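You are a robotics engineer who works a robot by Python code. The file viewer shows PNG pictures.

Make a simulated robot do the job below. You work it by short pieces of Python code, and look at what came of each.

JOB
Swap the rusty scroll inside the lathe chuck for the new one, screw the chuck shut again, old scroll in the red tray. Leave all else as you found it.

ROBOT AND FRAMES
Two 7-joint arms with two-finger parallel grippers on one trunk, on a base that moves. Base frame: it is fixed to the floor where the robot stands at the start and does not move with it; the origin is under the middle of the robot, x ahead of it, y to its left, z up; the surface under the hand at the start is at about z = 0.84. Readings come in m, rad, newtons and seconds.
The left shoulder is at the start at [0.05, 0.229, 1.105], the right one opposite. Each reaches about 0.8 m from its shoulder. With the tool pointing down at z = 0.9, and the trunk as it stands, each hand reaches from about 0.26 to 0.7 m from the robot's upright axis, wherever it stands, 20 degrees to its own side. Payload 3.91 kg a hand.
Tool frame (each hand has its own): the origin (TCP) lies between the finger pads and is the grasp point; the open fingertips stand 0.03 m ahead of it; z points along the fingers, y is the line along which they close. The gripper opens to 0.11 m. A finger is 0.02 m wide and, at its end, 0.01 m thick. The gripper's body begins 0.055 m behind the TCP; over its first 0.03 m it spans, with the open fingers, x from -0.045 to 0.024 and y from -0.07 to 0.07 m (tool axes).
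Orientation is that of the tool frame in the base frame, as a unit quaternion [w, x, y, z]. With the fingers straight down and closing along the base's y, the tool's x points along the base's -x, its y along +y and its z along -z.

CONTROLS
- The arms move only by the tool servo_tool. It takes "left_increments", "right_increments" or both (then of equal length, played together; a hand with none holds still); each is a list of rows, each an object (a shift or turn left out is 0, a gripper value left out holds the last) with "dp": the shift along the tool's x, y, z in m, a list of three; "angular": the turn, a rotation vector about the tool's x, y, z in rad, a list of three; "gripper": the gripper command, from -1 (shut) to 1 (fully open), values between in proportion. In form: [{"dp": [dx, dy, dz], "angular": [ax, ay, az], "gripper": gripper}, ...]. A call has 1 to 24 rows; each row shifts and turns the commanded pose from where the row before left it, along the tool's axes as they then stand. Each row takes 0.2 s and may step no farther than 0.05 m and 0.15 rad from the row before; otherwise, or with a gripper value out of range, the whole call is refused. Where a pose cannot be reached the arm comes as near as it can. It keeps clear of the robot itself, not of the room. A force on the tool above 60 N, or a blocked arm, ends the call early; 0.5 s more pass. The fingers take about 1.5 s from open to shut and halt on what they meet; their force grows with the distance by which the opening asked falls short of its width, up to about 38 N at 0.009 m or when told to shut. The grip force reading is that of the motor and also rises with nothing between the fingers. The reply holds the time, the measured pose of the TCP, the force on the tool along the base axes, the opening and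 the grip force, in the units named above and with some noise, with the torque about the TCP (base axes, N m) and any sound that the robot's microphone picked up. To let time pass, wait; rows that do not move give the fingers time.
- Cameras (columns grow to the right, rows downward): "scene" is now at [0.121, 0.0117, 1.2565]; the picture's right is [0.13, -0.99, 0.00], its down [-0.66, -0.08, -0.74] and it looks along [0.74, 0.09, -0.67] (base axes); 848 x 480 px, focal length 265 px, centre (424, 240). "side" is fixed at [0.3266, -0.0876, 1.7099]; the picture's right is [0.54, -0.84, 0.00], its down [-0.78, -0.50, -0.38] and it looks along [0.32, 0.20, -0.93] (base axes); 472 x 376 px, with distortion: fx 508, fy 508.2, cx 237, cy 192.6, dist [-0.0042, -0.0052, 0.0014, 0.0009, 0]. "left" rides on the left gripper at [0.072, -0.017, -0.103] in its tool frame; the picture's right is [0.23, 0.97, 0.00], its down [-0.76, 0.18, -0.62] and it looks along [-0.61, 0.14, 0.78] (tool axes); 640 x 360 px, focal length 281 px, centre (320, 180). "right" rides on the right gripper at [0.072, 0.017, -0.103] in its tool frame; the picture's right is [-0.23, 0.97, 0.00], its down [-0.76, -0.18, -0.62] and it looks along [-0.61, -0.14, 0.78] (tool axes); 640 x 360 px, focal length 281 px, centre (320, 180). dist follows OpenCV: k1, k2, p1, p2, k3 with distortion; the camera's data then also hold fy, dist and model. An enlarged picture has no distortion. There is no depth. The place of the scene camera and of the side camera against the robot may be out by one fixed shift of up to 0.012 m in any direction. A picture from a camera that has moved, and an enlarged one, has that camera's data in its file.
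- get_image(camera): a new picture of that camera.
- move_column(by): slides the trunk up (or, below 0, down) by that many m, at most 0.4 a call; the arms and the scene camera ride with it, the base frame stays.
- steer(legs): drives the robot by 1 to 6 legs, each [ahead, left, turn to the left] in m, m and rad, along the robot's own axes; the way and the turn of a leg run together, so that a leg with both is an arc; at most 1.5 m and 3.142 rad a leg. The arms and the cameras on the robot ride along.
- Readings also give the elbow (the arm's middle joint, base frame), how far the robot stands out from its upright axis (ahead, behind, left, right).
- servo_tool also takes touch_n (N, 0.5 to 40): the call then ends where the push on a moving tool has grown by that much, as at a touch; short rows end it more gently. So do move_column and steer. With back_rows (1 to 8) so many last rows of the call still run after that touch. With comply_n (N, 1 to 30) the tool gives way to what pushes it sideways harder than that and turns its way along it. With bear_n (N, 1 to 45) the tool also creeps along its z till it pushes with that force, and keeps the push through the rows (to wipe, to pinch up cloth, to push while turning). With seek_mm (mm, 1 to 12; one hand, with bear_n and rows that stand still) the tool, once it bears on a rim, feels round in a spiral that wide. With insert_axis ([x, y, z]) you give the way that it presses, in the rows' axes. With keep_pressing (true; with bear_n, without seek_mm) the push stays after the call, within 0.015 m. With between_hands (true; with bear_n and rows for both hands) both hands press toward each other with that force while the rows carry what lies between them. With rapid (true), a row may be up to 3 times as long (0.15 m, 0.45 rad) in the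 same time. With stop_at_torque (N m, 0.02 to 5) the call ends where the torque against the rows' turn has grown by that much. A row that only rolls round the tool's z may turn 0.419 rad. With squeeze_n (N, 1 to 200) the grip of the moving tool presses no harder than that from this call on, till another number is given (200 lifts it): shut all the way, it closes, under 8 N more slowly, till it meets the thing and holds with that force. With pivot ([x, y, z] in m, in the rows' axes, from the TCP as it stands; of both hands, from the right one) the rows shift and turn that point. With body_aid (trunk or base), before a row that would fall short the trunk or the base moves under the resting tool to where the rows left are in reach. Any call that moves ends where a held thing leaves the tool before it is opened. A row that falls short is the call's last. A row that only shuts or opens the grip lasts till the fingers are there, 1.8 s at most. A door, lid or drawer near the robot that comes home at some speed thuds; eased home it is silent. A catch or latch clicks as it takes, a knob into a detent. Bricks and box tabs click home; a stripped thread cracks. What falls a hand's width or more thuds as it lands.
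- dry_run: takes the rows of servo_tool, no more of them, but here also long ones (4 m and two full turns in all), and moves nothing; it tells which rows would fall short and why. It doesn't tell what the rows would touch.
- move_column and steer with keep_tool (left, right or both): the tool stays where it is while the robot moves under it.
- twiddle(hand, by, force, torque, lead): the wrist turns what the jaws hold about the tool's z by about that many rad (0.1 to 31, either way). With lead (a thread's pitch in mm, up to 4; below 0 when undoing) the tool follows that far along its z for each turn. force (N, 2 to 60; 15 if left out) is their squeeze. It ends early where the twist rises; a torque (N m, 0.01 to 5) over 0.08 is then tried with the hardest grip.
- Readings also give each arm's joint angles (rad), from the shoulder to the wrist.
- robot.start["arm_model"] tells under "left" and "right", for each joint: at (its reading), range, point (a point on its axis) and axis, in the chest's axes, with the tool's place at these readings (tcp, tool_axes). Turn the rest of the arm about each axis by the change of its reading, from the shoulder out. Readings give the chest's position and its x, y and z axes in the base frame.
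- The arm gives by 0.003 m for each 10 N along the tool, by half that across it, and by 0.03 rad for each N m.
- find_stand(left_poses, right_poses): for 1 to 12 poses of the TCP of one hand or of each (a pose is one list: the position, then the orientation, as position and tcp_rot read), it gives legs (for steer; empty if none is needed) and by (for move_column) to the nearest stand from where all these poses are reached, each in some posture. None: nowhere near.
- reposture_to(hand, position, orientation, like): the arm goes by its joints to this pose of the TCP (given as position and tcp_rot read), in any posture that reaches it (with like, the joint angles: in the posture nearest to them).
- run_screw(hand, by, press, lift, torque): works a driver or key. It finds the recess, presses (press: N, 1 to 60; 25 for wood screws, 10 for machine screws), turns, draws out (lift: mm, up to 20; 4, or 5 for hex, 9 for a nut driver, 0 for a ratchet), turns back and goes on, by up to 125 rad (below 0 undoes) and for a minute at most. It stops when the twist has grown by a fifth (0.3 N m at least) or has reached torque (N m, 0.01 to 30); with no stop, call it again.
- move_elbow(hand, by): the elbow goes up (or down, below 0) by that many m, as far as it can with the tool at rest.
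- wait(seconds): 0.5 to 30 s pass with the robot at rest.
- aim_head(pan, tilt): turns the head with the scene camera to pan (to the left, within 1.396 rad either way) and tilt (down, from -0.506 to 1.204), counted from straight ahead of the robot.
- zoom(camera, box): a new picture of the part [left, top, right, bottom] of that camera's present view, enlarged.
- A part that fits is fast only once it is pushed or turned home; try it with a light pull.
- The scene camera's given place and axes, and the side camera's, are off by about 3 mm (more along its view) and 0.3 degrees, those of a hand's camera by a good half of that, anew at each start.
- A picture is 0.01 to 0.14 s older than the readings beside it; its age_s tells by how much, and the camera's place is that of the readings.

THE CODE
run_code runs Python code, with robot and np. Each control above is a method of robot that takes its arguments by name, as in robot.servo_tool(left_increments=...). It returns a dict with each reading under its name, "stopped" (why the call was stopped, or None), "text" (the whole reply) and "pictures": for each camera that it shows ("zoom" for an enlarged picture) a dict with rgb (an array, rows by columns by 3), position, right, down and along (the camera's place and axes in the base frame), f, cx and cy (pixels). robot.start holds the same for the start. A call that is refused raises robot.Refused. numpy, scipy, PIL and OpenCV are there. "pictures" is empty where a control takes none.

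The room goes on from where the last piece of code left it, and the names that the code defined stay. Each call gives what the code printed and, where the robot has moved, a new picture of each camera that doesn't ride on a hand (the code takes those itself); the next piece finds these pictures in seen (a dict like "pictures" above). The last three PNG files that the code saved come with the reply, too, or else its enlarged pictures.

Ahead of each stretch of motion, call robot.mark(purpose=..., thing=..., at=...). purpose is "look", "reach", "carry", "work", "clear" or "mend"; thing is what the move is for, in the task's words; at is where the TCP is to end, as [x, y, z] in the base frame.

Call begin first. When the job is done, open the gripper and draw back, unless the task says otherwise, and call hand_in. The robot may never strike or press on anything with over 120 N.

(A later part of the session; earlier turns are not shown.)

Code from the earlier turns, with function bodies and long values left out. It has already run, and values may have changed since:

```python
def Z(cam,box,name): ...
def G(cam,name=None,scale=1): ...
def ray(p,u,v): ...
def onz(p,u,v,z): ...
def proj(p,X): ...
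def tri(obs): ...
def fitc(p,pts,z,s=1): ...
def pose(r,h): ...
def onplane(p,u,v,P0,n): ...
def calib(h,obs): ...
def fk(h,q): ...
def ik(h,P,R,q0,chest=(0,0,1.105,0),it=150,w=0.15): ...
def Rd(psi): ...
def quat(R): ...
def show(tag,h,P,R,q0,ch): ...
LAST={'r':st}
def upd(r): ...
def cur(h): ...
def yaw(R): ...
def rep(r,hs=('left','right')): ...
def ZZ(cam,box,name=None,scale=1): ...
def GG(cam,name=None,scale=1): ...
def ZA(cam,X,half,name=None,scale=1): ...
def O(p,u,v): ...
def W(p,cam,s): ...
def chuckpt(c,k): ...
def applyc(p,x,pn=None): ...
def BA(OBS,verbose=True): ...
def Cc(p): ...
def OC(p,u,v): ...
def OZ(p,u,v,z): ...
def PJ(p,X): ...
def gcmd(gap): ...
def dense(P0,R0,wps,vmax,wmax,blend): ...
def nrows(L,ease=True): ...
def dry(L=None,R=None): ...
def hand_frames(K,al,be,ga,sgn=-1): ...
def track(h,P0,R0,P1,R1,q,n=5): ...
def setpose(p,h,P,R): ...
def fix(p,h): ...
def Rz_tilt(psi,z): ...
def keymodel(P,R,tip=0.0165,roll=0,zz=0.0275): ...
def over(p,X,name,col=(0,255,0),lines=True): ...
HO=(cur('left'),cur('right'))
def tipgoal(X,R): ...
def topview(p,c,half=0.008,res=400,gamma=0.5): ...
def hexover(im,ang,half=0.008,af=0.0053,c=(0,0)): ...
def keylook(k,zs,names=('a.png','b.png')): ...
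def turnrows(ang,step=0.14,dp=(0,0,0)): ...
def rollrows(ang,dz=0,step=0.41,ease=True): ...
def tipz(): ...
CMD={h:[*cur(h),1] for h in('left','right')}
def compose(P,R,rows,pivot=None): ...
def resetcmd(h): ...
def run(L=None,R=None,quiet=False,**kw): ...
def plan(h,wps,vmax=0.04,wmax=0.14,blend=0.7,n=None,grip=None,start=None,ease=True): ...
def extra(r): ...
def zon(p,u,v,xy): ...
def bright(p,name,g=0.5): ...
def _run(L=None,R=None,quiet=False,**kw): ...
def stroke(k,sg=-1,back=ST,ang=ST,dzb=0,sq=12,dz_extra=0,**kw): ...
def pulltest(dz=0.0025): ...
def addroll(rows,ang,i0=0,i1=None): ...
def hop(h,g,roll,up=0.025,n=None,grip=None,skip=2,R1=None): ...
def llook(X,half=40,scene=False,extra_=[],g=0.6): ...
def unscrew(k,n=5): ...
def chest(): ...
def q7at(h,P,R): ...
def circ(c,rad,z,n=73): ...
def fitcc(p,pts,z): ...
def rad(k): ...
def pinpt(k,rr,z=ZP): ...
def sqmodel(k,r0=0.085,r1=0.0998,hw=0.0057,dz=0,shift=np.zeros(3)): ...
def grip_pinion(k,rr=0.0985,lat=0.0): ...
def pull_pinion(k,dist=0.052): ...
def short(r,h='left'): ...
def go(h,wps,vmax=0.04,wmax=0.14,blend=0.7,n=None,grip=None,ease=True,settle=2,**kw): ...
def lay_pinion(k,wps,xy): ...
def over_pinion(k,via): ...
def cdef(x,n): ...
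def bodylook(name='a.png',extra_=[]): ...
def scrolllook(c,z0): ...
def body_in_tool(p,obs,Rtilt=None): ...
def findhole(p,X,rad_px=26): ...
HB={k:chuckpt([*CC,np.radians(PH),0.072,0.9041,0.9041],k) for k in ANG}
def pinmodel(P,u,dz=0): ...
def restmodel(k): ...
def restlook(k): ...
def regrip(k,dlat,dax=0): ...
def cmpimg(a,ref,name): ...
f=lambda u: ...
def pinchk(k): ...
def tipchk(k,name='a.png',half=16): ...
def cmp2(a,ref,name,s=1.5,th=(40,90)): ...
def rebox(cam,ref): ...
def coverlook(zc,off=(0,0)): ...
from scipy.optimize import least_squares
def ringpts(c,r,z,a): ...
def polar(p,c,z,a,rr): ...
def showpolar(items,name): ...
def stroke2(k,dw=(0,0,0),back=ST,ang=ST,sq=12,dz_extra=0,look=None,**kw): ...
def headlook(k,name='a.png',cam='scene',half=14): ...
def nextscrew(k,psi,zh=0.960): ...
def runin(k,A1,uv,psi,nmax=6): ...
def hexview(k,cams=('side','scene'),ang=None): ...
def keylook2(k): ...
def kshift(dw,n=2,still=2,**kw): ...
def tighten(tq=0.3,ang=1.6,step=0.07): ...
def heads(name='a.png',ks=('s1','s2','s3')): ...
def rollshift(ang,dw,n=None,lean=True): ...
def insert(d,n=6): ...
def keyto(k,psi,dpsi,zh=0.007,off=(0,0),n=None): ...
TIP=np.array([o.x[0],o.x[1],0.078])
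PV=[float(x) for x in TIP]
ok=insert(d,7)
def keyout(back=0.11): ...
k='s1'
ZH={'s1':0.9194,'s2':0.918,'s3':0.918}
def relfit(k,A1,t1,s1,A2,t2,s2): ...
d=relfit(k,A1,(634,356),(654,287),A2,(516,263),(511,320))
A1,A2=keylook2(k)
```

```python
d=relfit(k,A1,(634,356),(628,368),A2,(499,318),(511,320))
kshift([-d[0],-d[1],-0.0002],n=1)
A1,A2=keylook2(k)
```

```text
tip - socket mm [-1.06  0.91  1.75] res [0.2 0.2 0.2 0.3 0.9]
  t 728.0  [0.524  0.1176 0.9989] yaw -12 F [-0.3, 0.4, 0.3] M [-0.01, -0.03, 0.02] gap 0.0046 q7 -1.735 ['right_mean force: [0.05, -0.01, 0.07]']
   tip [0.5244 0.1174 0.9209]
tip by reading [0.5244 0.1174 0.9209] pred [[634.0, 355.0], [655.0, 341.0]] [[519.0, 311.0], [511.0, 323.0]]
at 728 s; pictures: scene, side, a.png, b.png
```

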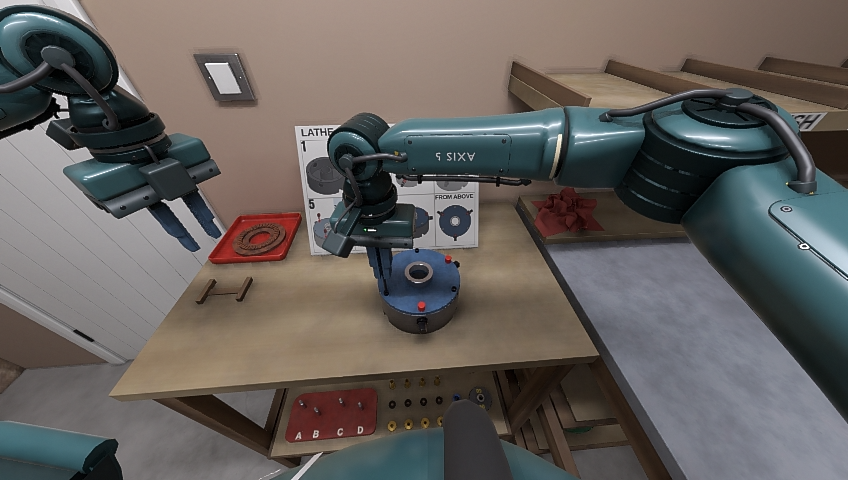

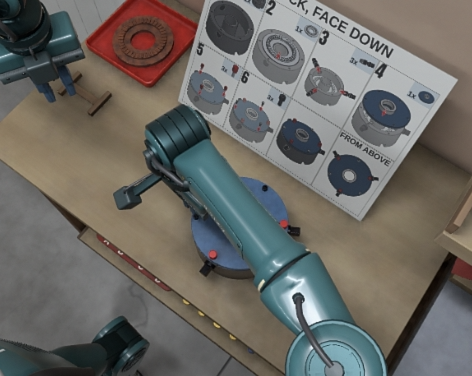

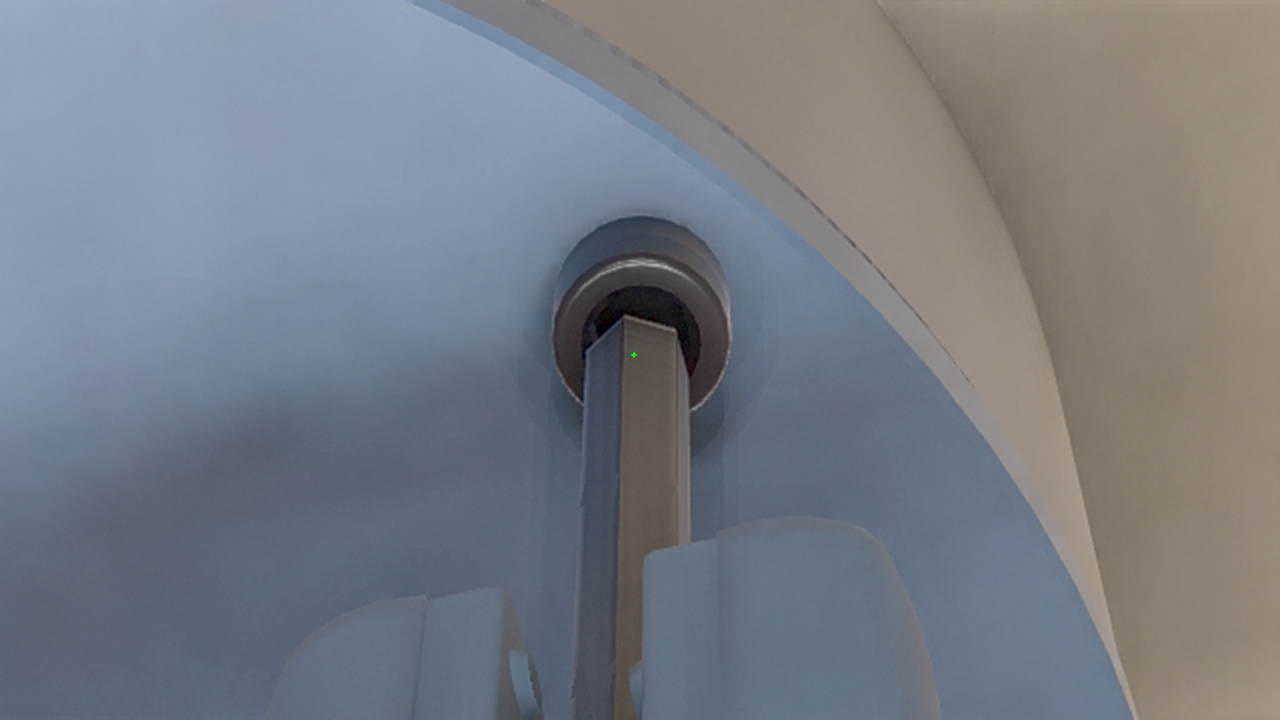

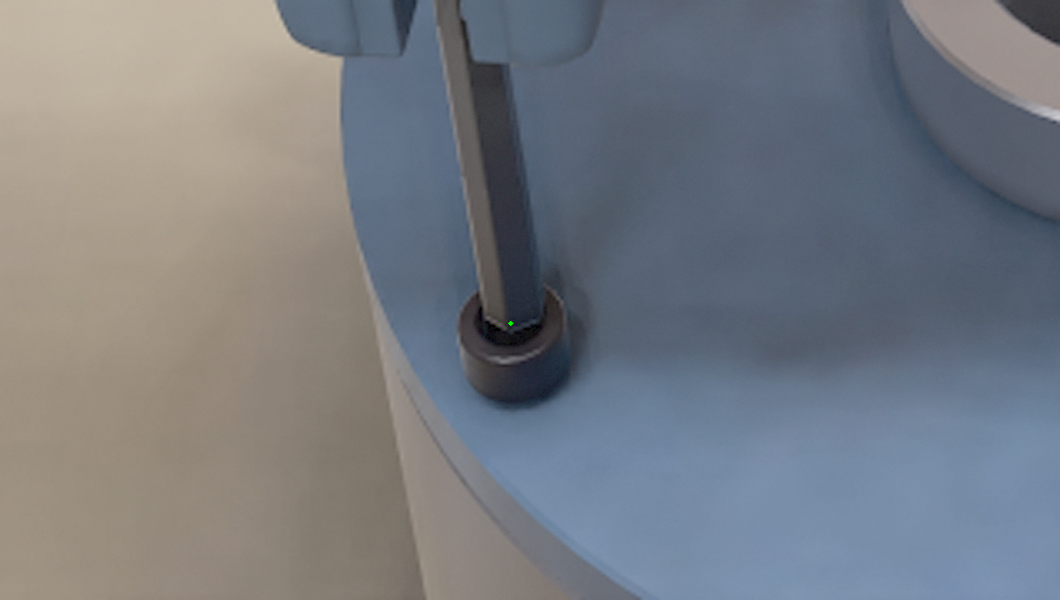

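```python
d=relfit(k,A1,(634,356),(642,340),A2,(512,305),(511,320))
robot.mark(purpose='work',thing='screw',at=[float(x) for x in tipgoal(np.r_[HB[k][:2],0.9146],CMD['right'][1])])
insert(d,6); ok=tipz()[2]<0.9183
if ok: r=tighten(0.3,ang=4.85,step=0.21)
A1,A2=keylook2(k)
```

```text
tip - socket mm [-0.16 -0.36  2.29] res [0.3 0.1 0.3 0.2 0.8]
  t 729.5 stopped in row 5 (right hand): the force [0.5241 0.1189 0.9959] yaw -12 F [-1.9, 0.2, -0.7] M [0.02, 0.18, -0.02] gap 0.0046 q7 -1.738 []
  tip [0.5242 0.1187 0.9179]
  t 734.5  [0.5259 0.1174 0.9939] yaw 71 F [-3.0, 0.1, -1.9] M [0.02, 0.18, 0.01] gap 0.0046 q7 2.92 []
  turned 276.76954246536354 tip [0.5255 0.1182 0.9159] None 38.2 ["right joints allow a turn about the tool's z of: [0.175, -6.109]"]
tip by reading [0.5255 0.1182 0.9159] pred [[634.0, 355.0], [643.0, 371.0]] [[515.0, 338.0], [511.0, 325.0]]
at 734 s; pictures: scene, side, a.png, b.png
```

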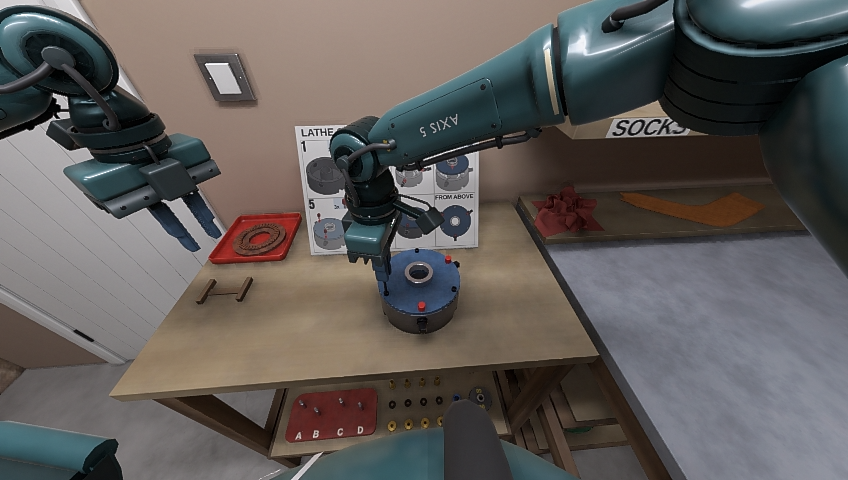

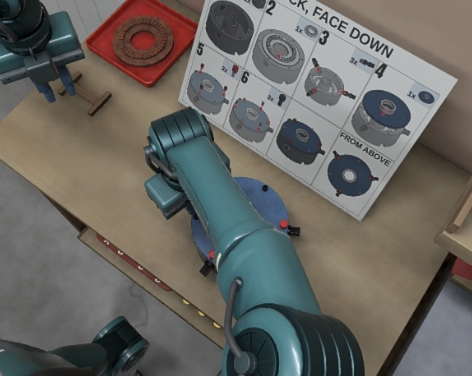

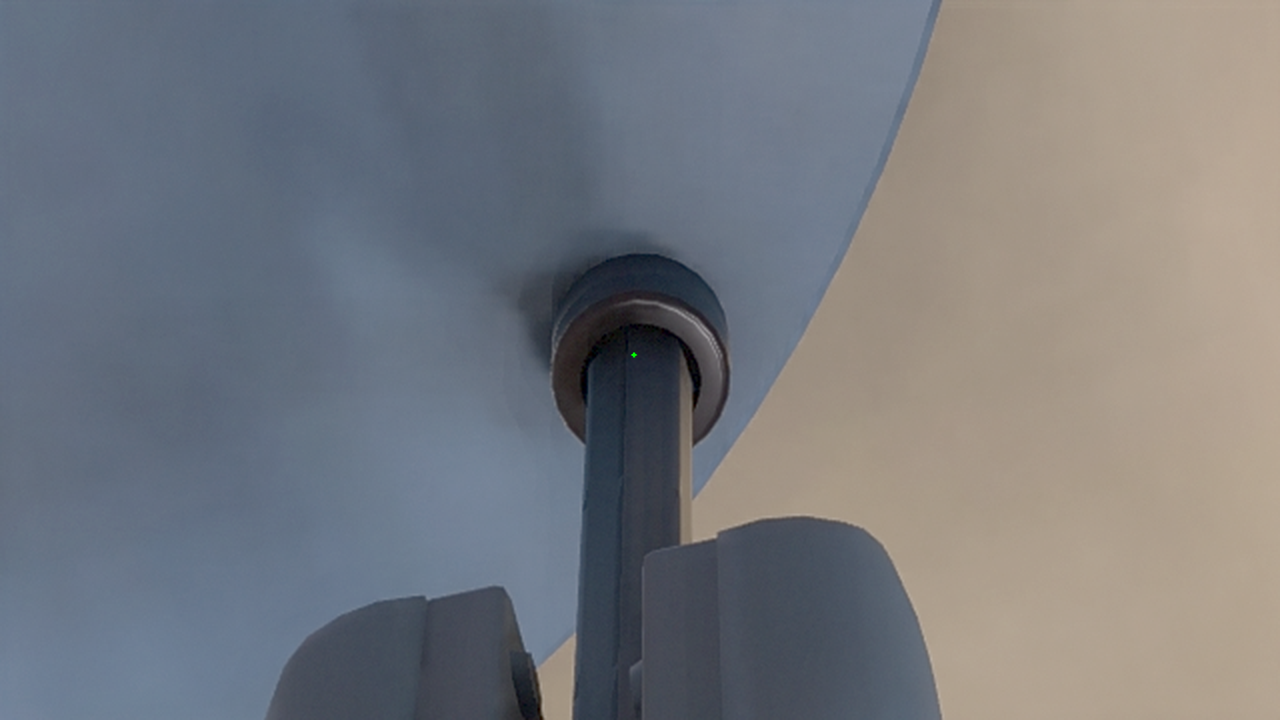

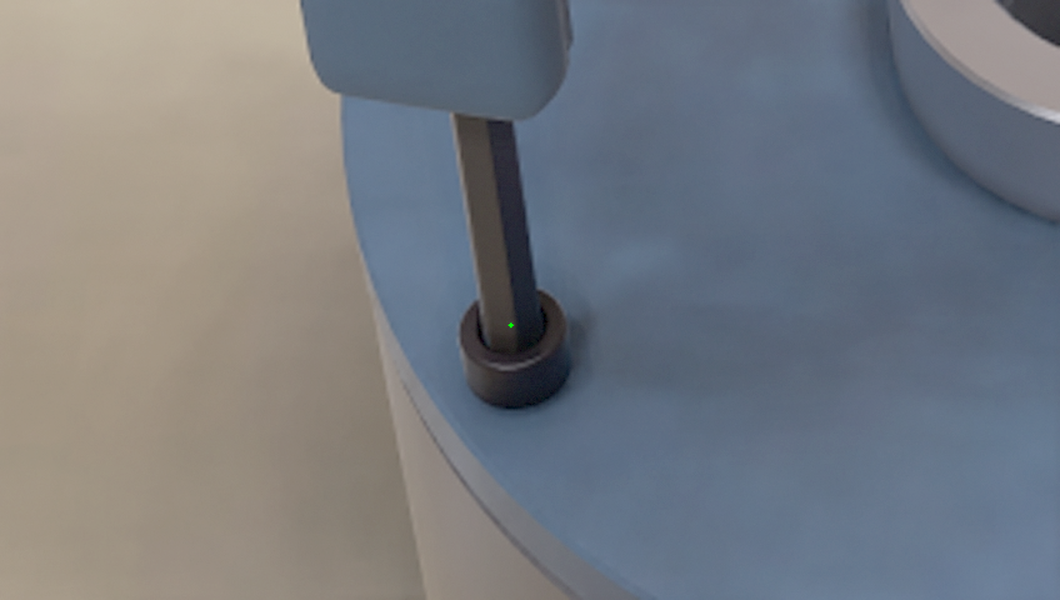

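```python
ZH['s1']=0.9186
R=CMD['right'][1]
rows=[{'dp':[float(x) for x in R.T@np.array([-0.0007,0,0.003])],'angular':[0,0,-0.02]},{'dp':[0,0,-0.003]},{'dp':[0,0,-0.002]}]
r=run(R=rows+rollrows(-np.radians(303)+0.02)+[{}]*2,pivot=PV,quiet=True); short(r,'right'); print(tipz())
A1,A2=keylook2(k)
```

```text
t 738.3  [0.525  0.1177 1.0044] yaw 14 F [-0.2, 0.4, -0.9] M [-0.02, 0.0, -0.02] gap 0.0046 q7 -2.187 ['right_mean force: [-0.14, -0.11, -0.27]']
[0.5258 0.1183 0.9264]
tip by reading [0.5258 0.1183 0.9264] pred [[634.0, 355.0], [635.0, 286.0]] [[503.0, 267.0], [511.0, 328.0]]
at 738 s; pictures: scene, side, a.png, b.png
```

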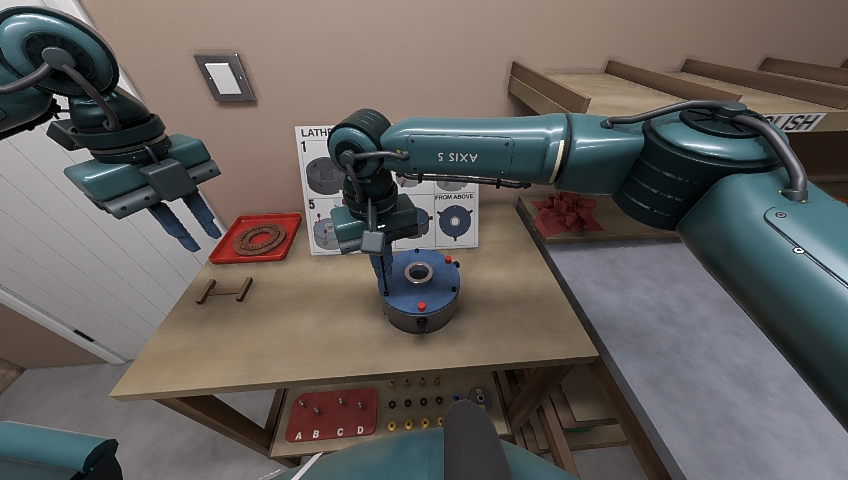

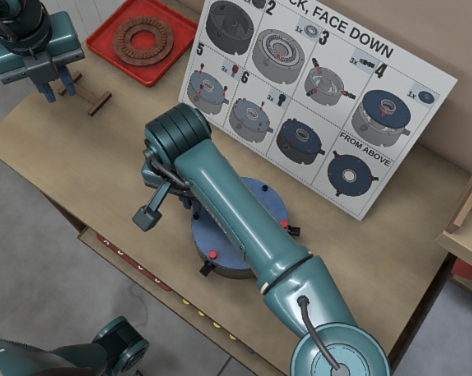

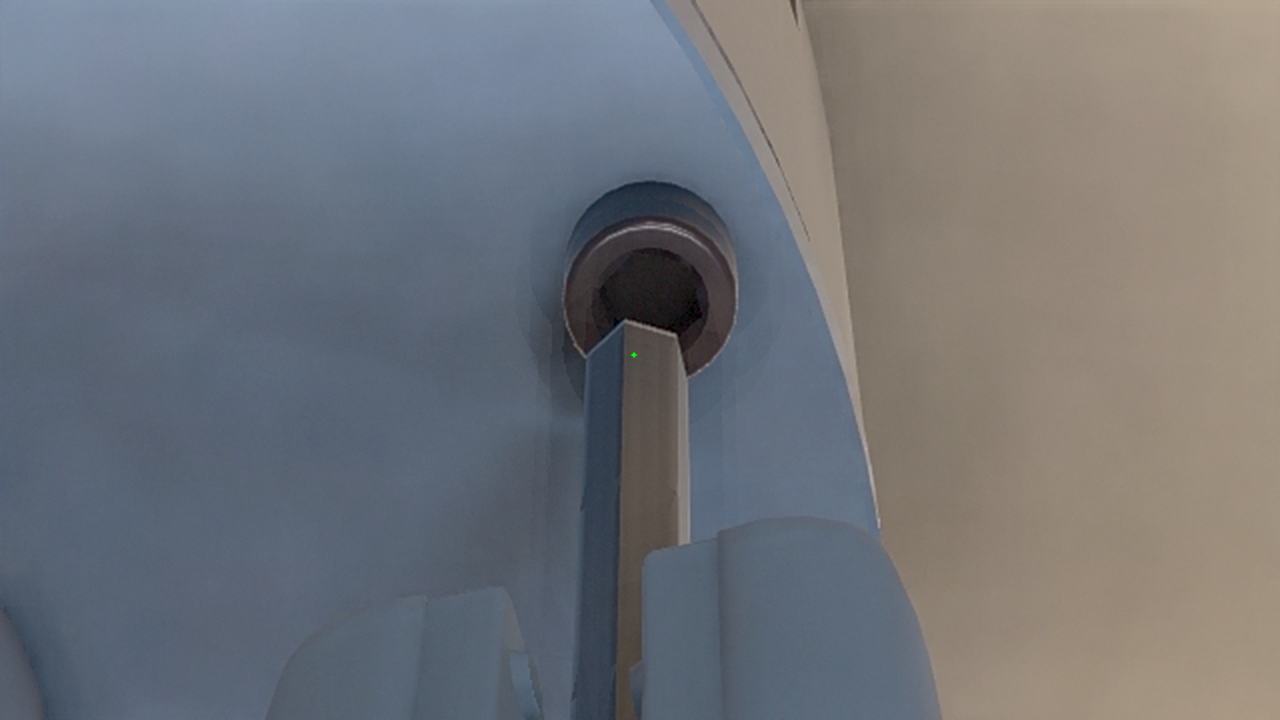

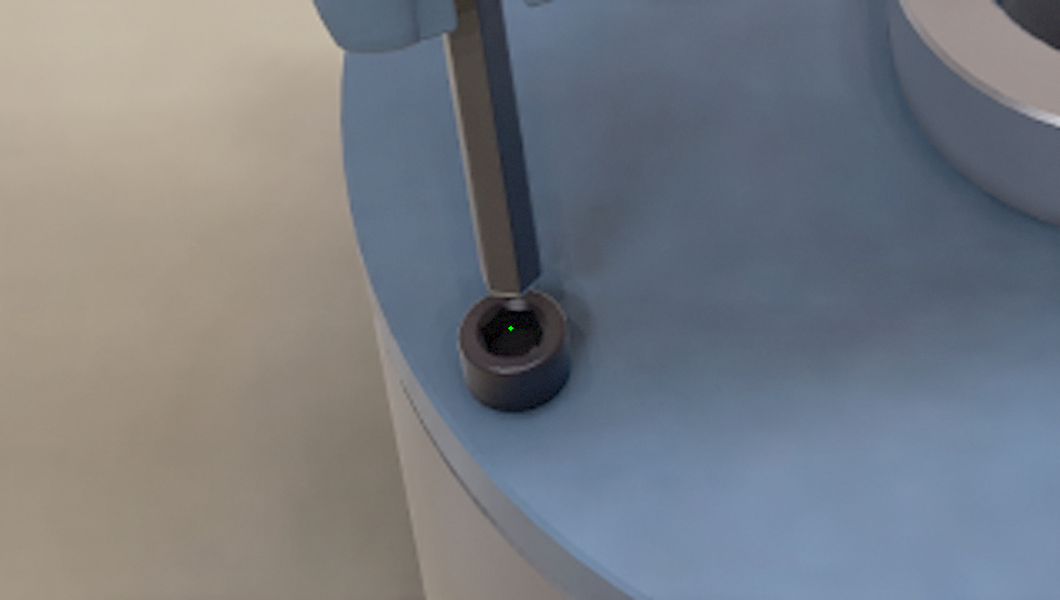

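```python
d=relfit(k,A1,(634,360),(650,299),A2,(509,271),(511.5,330))
kshift([-d[0]*0.6,-d[1]*0.6,-(d[2]-0.003)],n=2)
A1,A2=keylook2(k)
```

```text
tip - socket mm [ 0.28 -0.75  8.16] res [ 0.9  0.   0.9 -0.   0.4]
  t 739.2  [0.5246 0.1195 0.9995] yaw 14 F [0.4, 0.5, -0.4] M [-0.02, 0.0, 0.01] gap 0.0046 q7 -2.183 ['right_mean force: [0.34, 0.21, -0.06]']
   tip [0.5254 0.1201 0.9215]
tip by reading [0.5254 0.1201 0.9215] pred [[634.0, 355.0], [603.0, 326.0]] [[489.0, 306.0], [511.0, 328.0]]
at 739 s; pictures: scene, side, a.png, b.png
```

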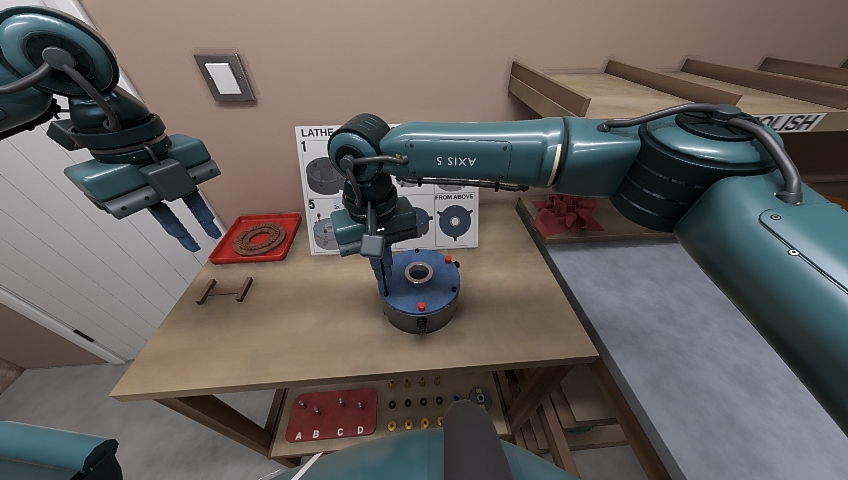

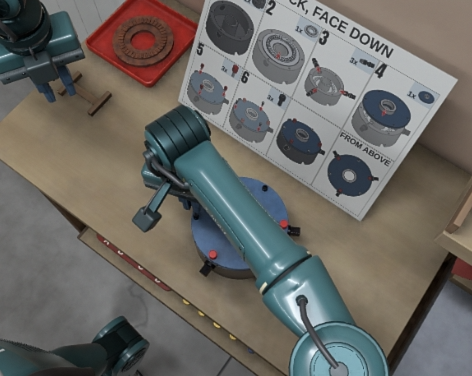

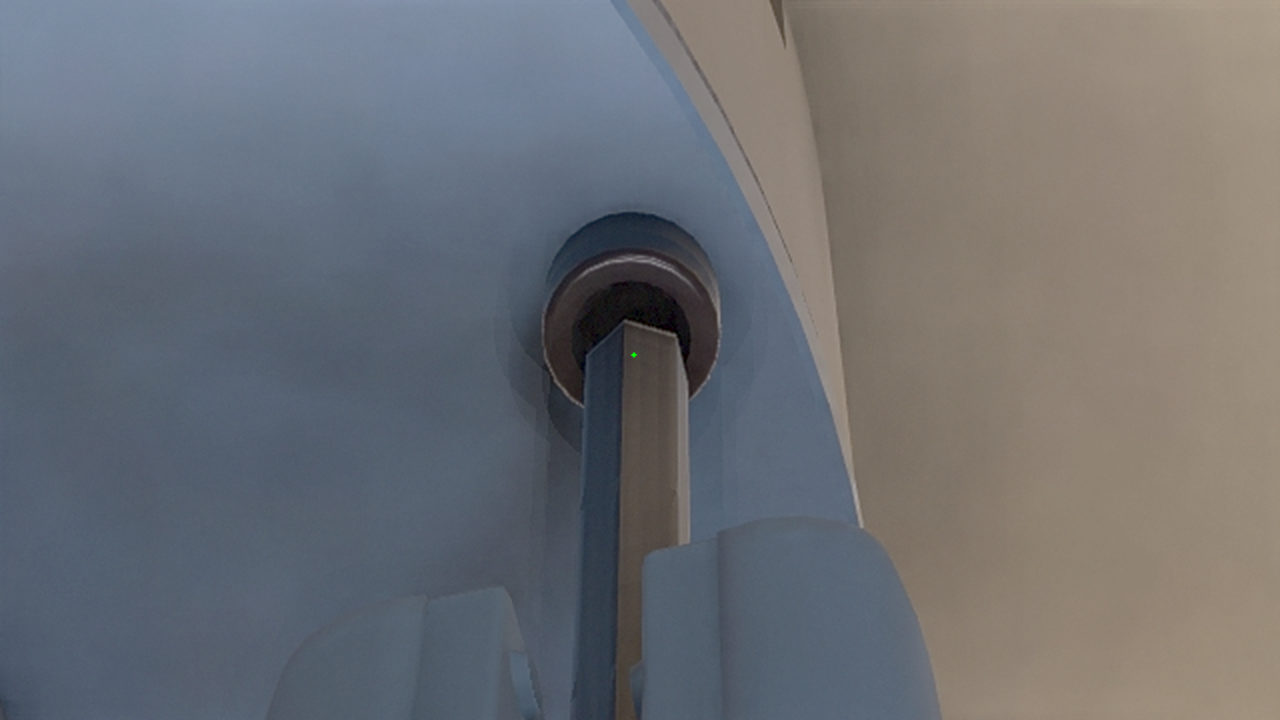

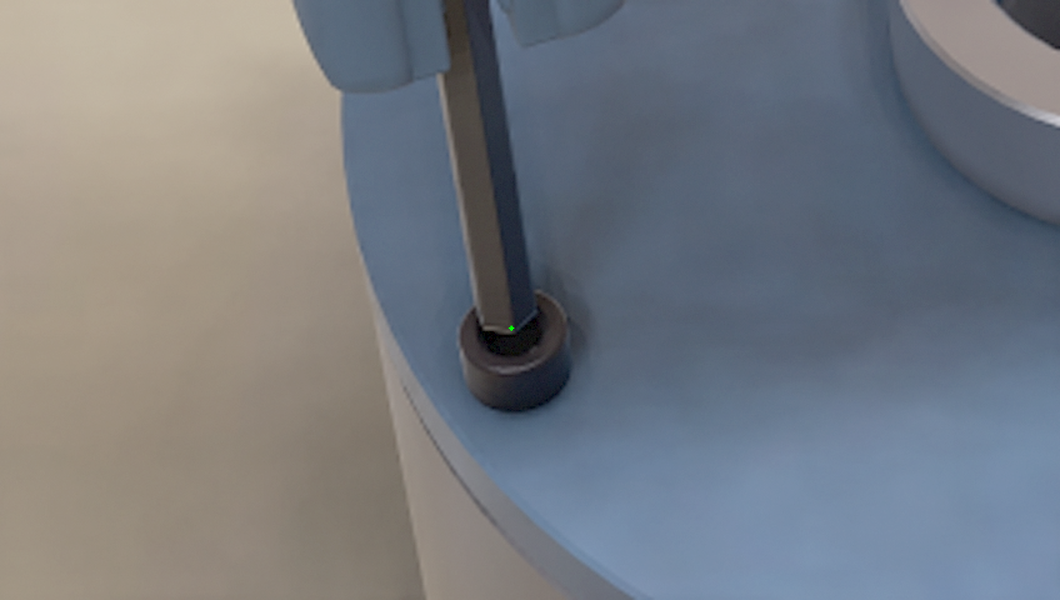

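```python
d=relfit(k,A1,(634,360),(632,335),A2,(505.5,308),(512,330))
insert(d,7); ok=tipz()[2]<0.9176
if ok:
    r=tighten(0.3,ang=3.4,step=0.2)
    if not r['stopped']: r=tighten(0.35,ang=1.85,step=0.08)
A1,A2=keylook2(k)
```

```text
tip - socket mm [0.19 0.19 3.05] res [ 0.4 -0.   0.5 -0.   0.1]
  t 740.6 stopped in row 4 (right hand): the force [0.5227 0.1191 0.9956] yaw 14 F [-0.6, -0.4, -0.8] M [-0.06, 0.07, -0.02] gap 0.0046 q7 -2.182 []
  tip [0.5234 0.1195 0.9176]
tip by reading [0.5234 0.1195 0.9176] pred [[634.0, 355.0], [613.0, 390.0]] [[499.0, 349.0], [511.0, 327.0]]
at 741 s; pictures: scene, side, a.png, b.png
```

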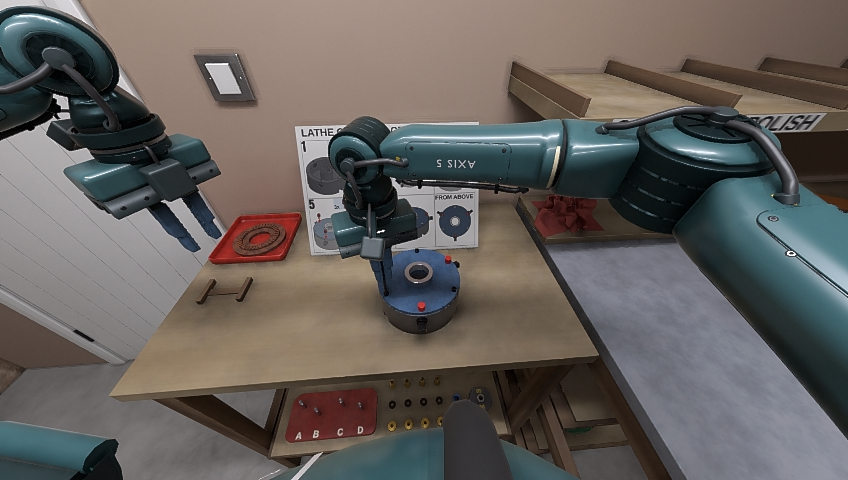

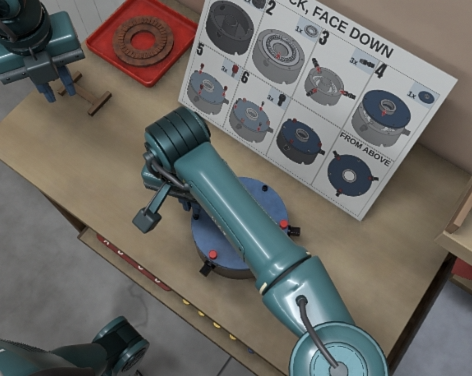

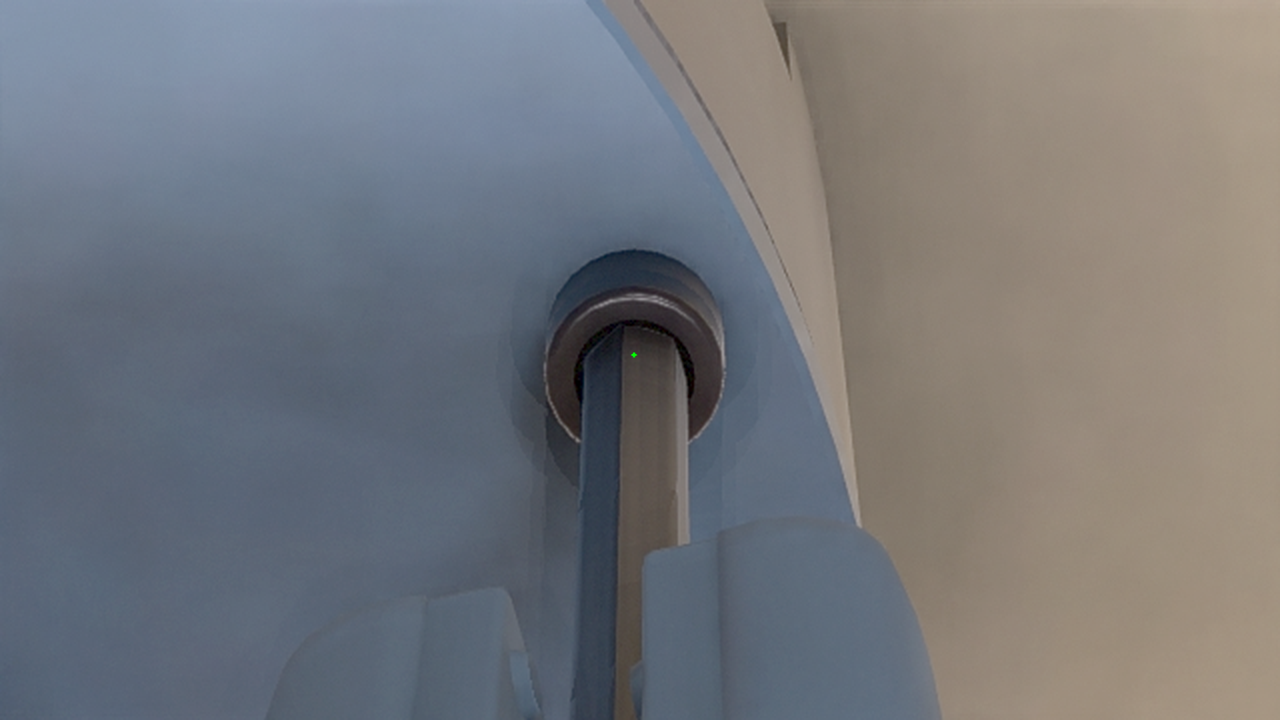

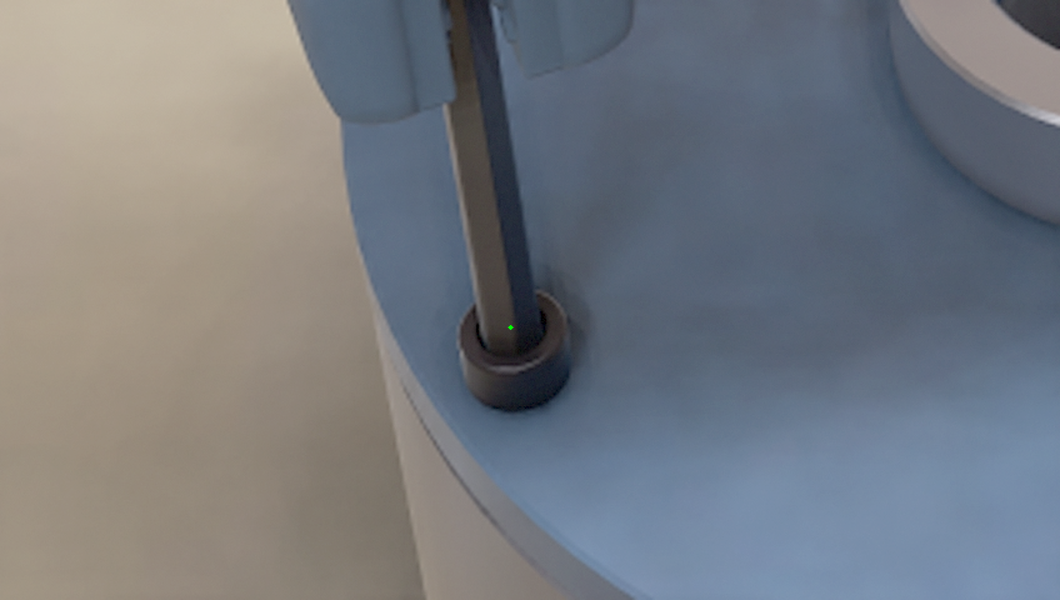

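```python
r=run(R=[{'dp':[0,0,0.001]}]*3,touch_n=6,quiet=True); short(r,'right'); print(tipz())
if tipz()[2]<0.9172:
    r=tighten(0.3,ang=3.41,step=0.2)
    if not r['stopped']: r=tighten(0.35,ang=1.85,step=0.08)
A1,A2=keylook2(k)
```

```text
t 741.5  [0.523  0.1193 0.9936] yaw 14 F [-2.6, -3.2, 0.8] M [-0.15, 0.19, -0.02] gap 0.0046 q7 -2.185 []
[0.5235 0.1192 0.9156]
  t 745.4  [0.5266 0.1192 0.9926] yaw 179 F [-2.6, -2.2, -0.5] M [-0.19, 0.15, -0.02] gap 0.0046 q7 1.176 []
  turned 194.82400476735927 tip [0.5258 0.1185 0.9146] None 38.5 ["right joints allow a turn about the tool's z of: [1.92, -4.189]"]
  t 749.9 stopped in row 14 (right hand): the torq [0.5232 0.119  0.9916] yaw 120 F [-1.0, -1.2, 0.1] M [0.03, -0.05, 0.21] gap 0.0045 q7 2.178 []
  turned 59.41245900561697 tip [0.523  0.1198 0.9136] stopped in row 14 (right hand): the torque grew by the amount asked; the commanded pose is now the measured one 38.0 ["right joints allow a turn about the tool's z of: [0.873, -5.236]", 'stopped in row 14 (right hand): the torque grew by the amount asked; the commanded pose is now the measured one']
tip by reading [0.523  0.1198 0.9136] pred [[634.0, 355.0], [604.0, 354.0]] [[501.0, 379.0], [511.0, 326.0]]
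at 750 s; pictures: scene, side, a.png, b.png
```

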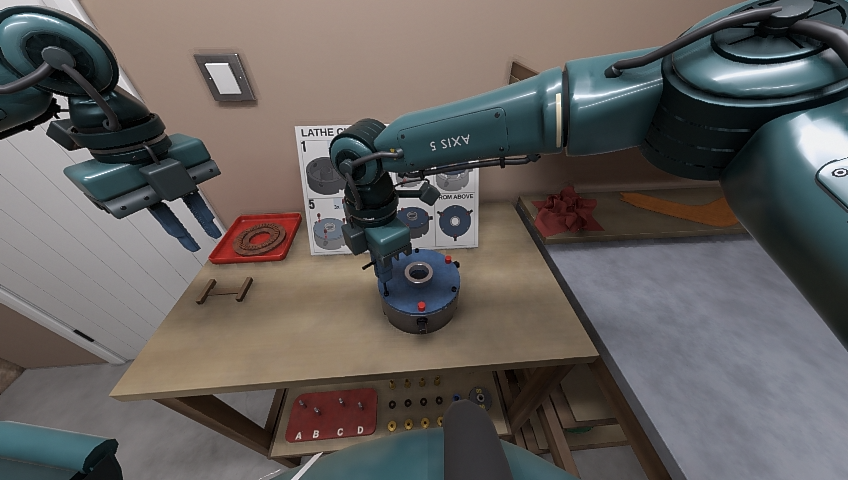

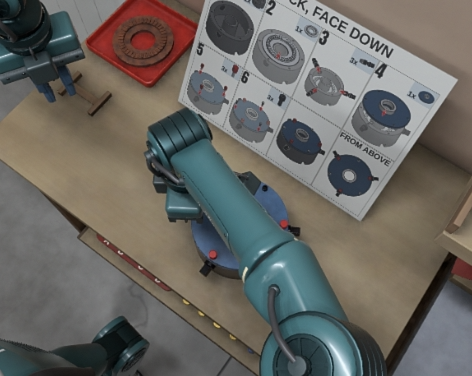

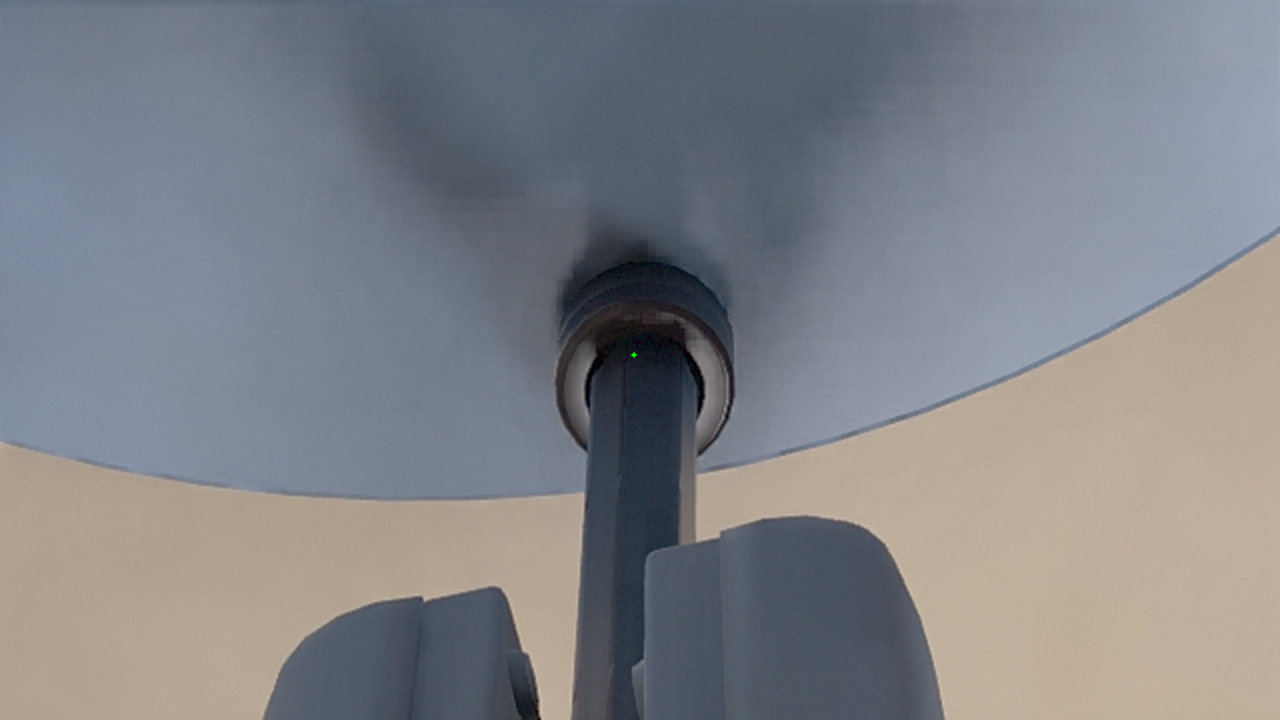

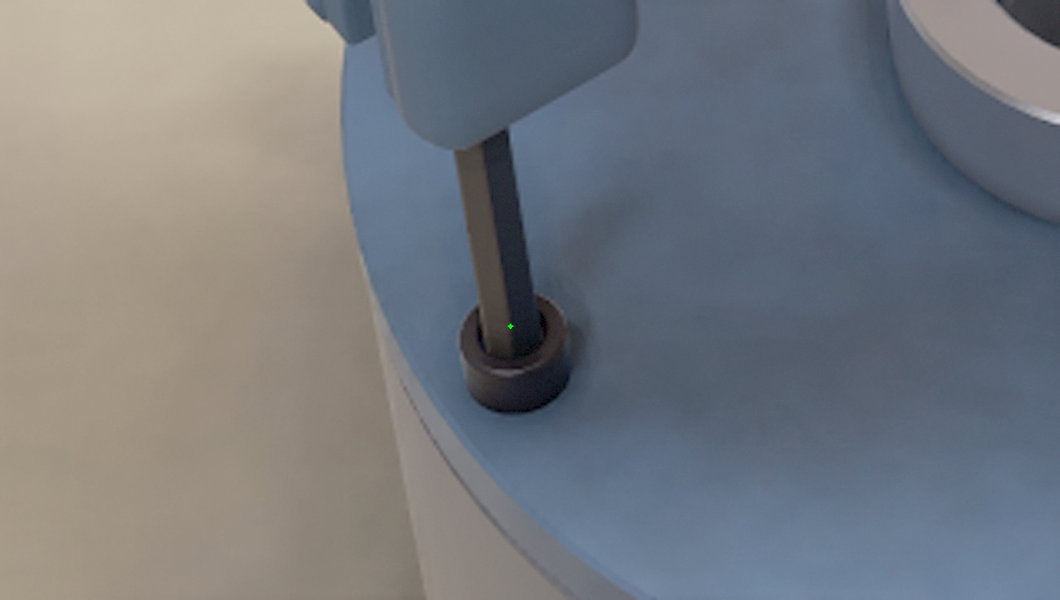

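```python
robot.mark(purpose='clear',thing='screw',at=[0.523,0.119,1.03])
keyout(0.11)
(PL,RL),(PR,RR)=HO
P,R=CMD['right'][:2]; y0=yaw(R)%360; dps=331-y0
robot.mark(purpose='carry',thing='hex key',at=[float(x) for x in PR])
w1=[(P+[0,0,0.022],Rd(y0+3)),(np.array([0.518,0.12,1.04]),Rd(y0+dps*0.35)),(np.array([0.508,0.122,1.06]),Rd(y0+dps*0.7)),(np.array([0.497,0.127,1.072]),Rd(331-8)),(PR,RR)]
Rr=plan('right',w1,vmax=0.02,wmax=0.28,n=21)
pre=PL-RL[:,2]*0.045
Lr=[{}]*11+plan('left',[(pre-RL[:,2]*0.05+[0.005,0.02,-0.01],RL),(pre,RL)],vmax=0.03,wmax=0.15,n=10,grip=(0.024,0))
print(max(np.linalg.norm(w['angular']) for w in Rr),max(np.linalg.norm(w.get('angular',0)) for w in Lr),max(np.linalg.norm(w.get('dp',0)) for w in Lr))
# clearance check between the right hand's camera and the left fingertips along the way
a,b=(CMD['left'][0].copy(),CMD['left'][1].copy()),(P.copy(),R.copy())
for i in range(21):
    a=compose(a[0],a[1],[Lr[i]],None); b=compose(b[0],b[1],[Rr[i]],None)
    pl=[a[0]+a[1]@np.array(x) for x in([0,0,0.03],[0,0.07,-0.06],[0,-0.07,-0.06],[0.08,-0.017,-0.11])]
    pr=[b[0]+b[1]@np.array(x) for x in([0,0,0.078],[0,0.07,-0.06],[0,-0.07,-0.06],[0.09,0.017,-0.11],[-0.03,0,-0.01])]
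    print(i,round(min(np.linalg.norm(u-v) for u in pl for v in pr),3),end='; ')
```

```text
t 750.5  [0.523  0.1191 0.9917] yaw 126 F [-0.2, -0.9, -0.2] M [0.0, -0.02, 0.03] gap 0.0041 q7 2.079 []
0.23632699857190517 0.1166509866032085 0.0206335071133927
0 0.183; 1 0.174; 2 0.165; 3 0.158; 4 0.158; 5 0.163; 6 0.173; 7 0.169; 8 0.149; 9 0.134; 10 0.126; 11 0.124; 12 0.131; 13 0.147; 14 0.146; 15 0.118; 16 0.103; 17 0.101; 18 0.096; 19 0.063; 20 0.046;
at 750 s; pictures: scene, side
```

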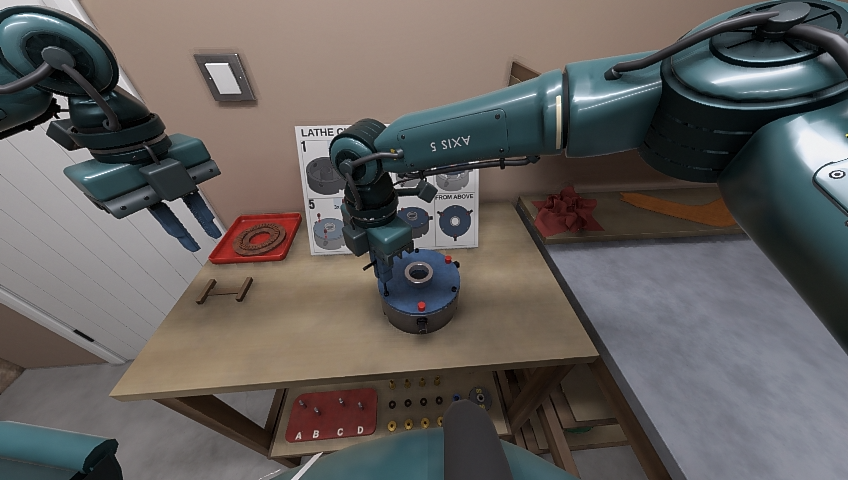

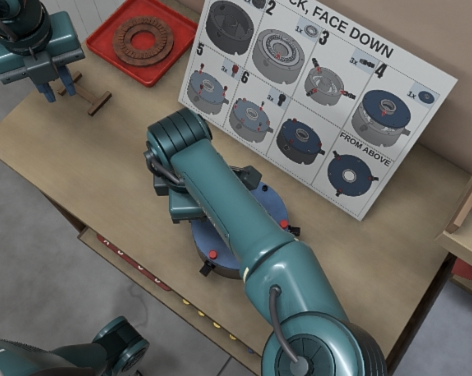

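```python
P,R=CMD['right'][:2]
lift=[{'dp':[0,0,-0.003]},{'dp':[0,0,-0.007]}]
st=compose(P,R,lift,None)
w1[0]=(P+[0,0,0.026],Rd(y0+8))
Rr=lift+plan('right',w1,vmax=0.02,wmax=0.28,n=19,start=st)
Lr=[{}]*12+plan('left',[(pre-RL[:,2]*0.05+[0.005,0.02,-0.01],RL),(pre,RL)],vmax=0.03,wmax=0.15,n=10,grip=(0.024,0))
r=run(L=Lr+[{}]*2,R=Rr+[{}]*3,rapid=True)
Pr,Rr_=cur('right'); K=Pr+np.array([TIP-[0,0,0.09],TIP])@Rr_.T
Pl,Rl=cur('left'); print('key in left frame',(K-Pl)@Rl)
p=ZA('left',K.mean(0)*0.3+K[1]*0.7,80,None,1.6); over(p,[K,Pl+np.array([[0,0,0.0273],[0,0,0.0723]])@Rl.T],'a.png')
p=ZA('scene',K[1],70,None,1.2); over(p,[K,Pl+np.array([[0,0,0.0273],[0,0,0.0723]])@Rl.T],'b.png')
```

```text
t 755.3 stopped None
  left [0.5251 0.2252 1.0956] yaw -125.8 z [-0.2109 -0.6026 -0.7697] F [-0.4, 0.1, -0.4] M [-0.01, 0.01, 0.01] gap 0.0237 gf 0.0 q [ 1.7   1.29 -1.48  2.   -0.89  1.33  1.98]
  right [0.4821 0.1394 1.0776] yaw -28.7 z [ 0.4508  0.6399 -0.6224] F [-0.1, -0.2, -0.6] M [0.01, 0.02, 0.0] gap 0.0041 gf 37.9 q [ 1.59  0.33 -1.49  2.1  -2.07  0.9  -1.01]
  >> ['left_mean force: [0.29, -0.01, -0.07]', 'right_mean force: [0.29, 0.05, -0.35]']
   track err mm [ 0.8  1.7 -0.7] mrad [-1. -2. -6.] n 2
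   track err mm [ 0.6 -2.3  0.2] mrad [-0.  2.  1.] n 2
key in left frame [[-0.0749  0.0025  0.0746]
 [ 0.0151  0.0018  0.0744]]
at 755 s; pictures: scene, side, a.png, b.png
```

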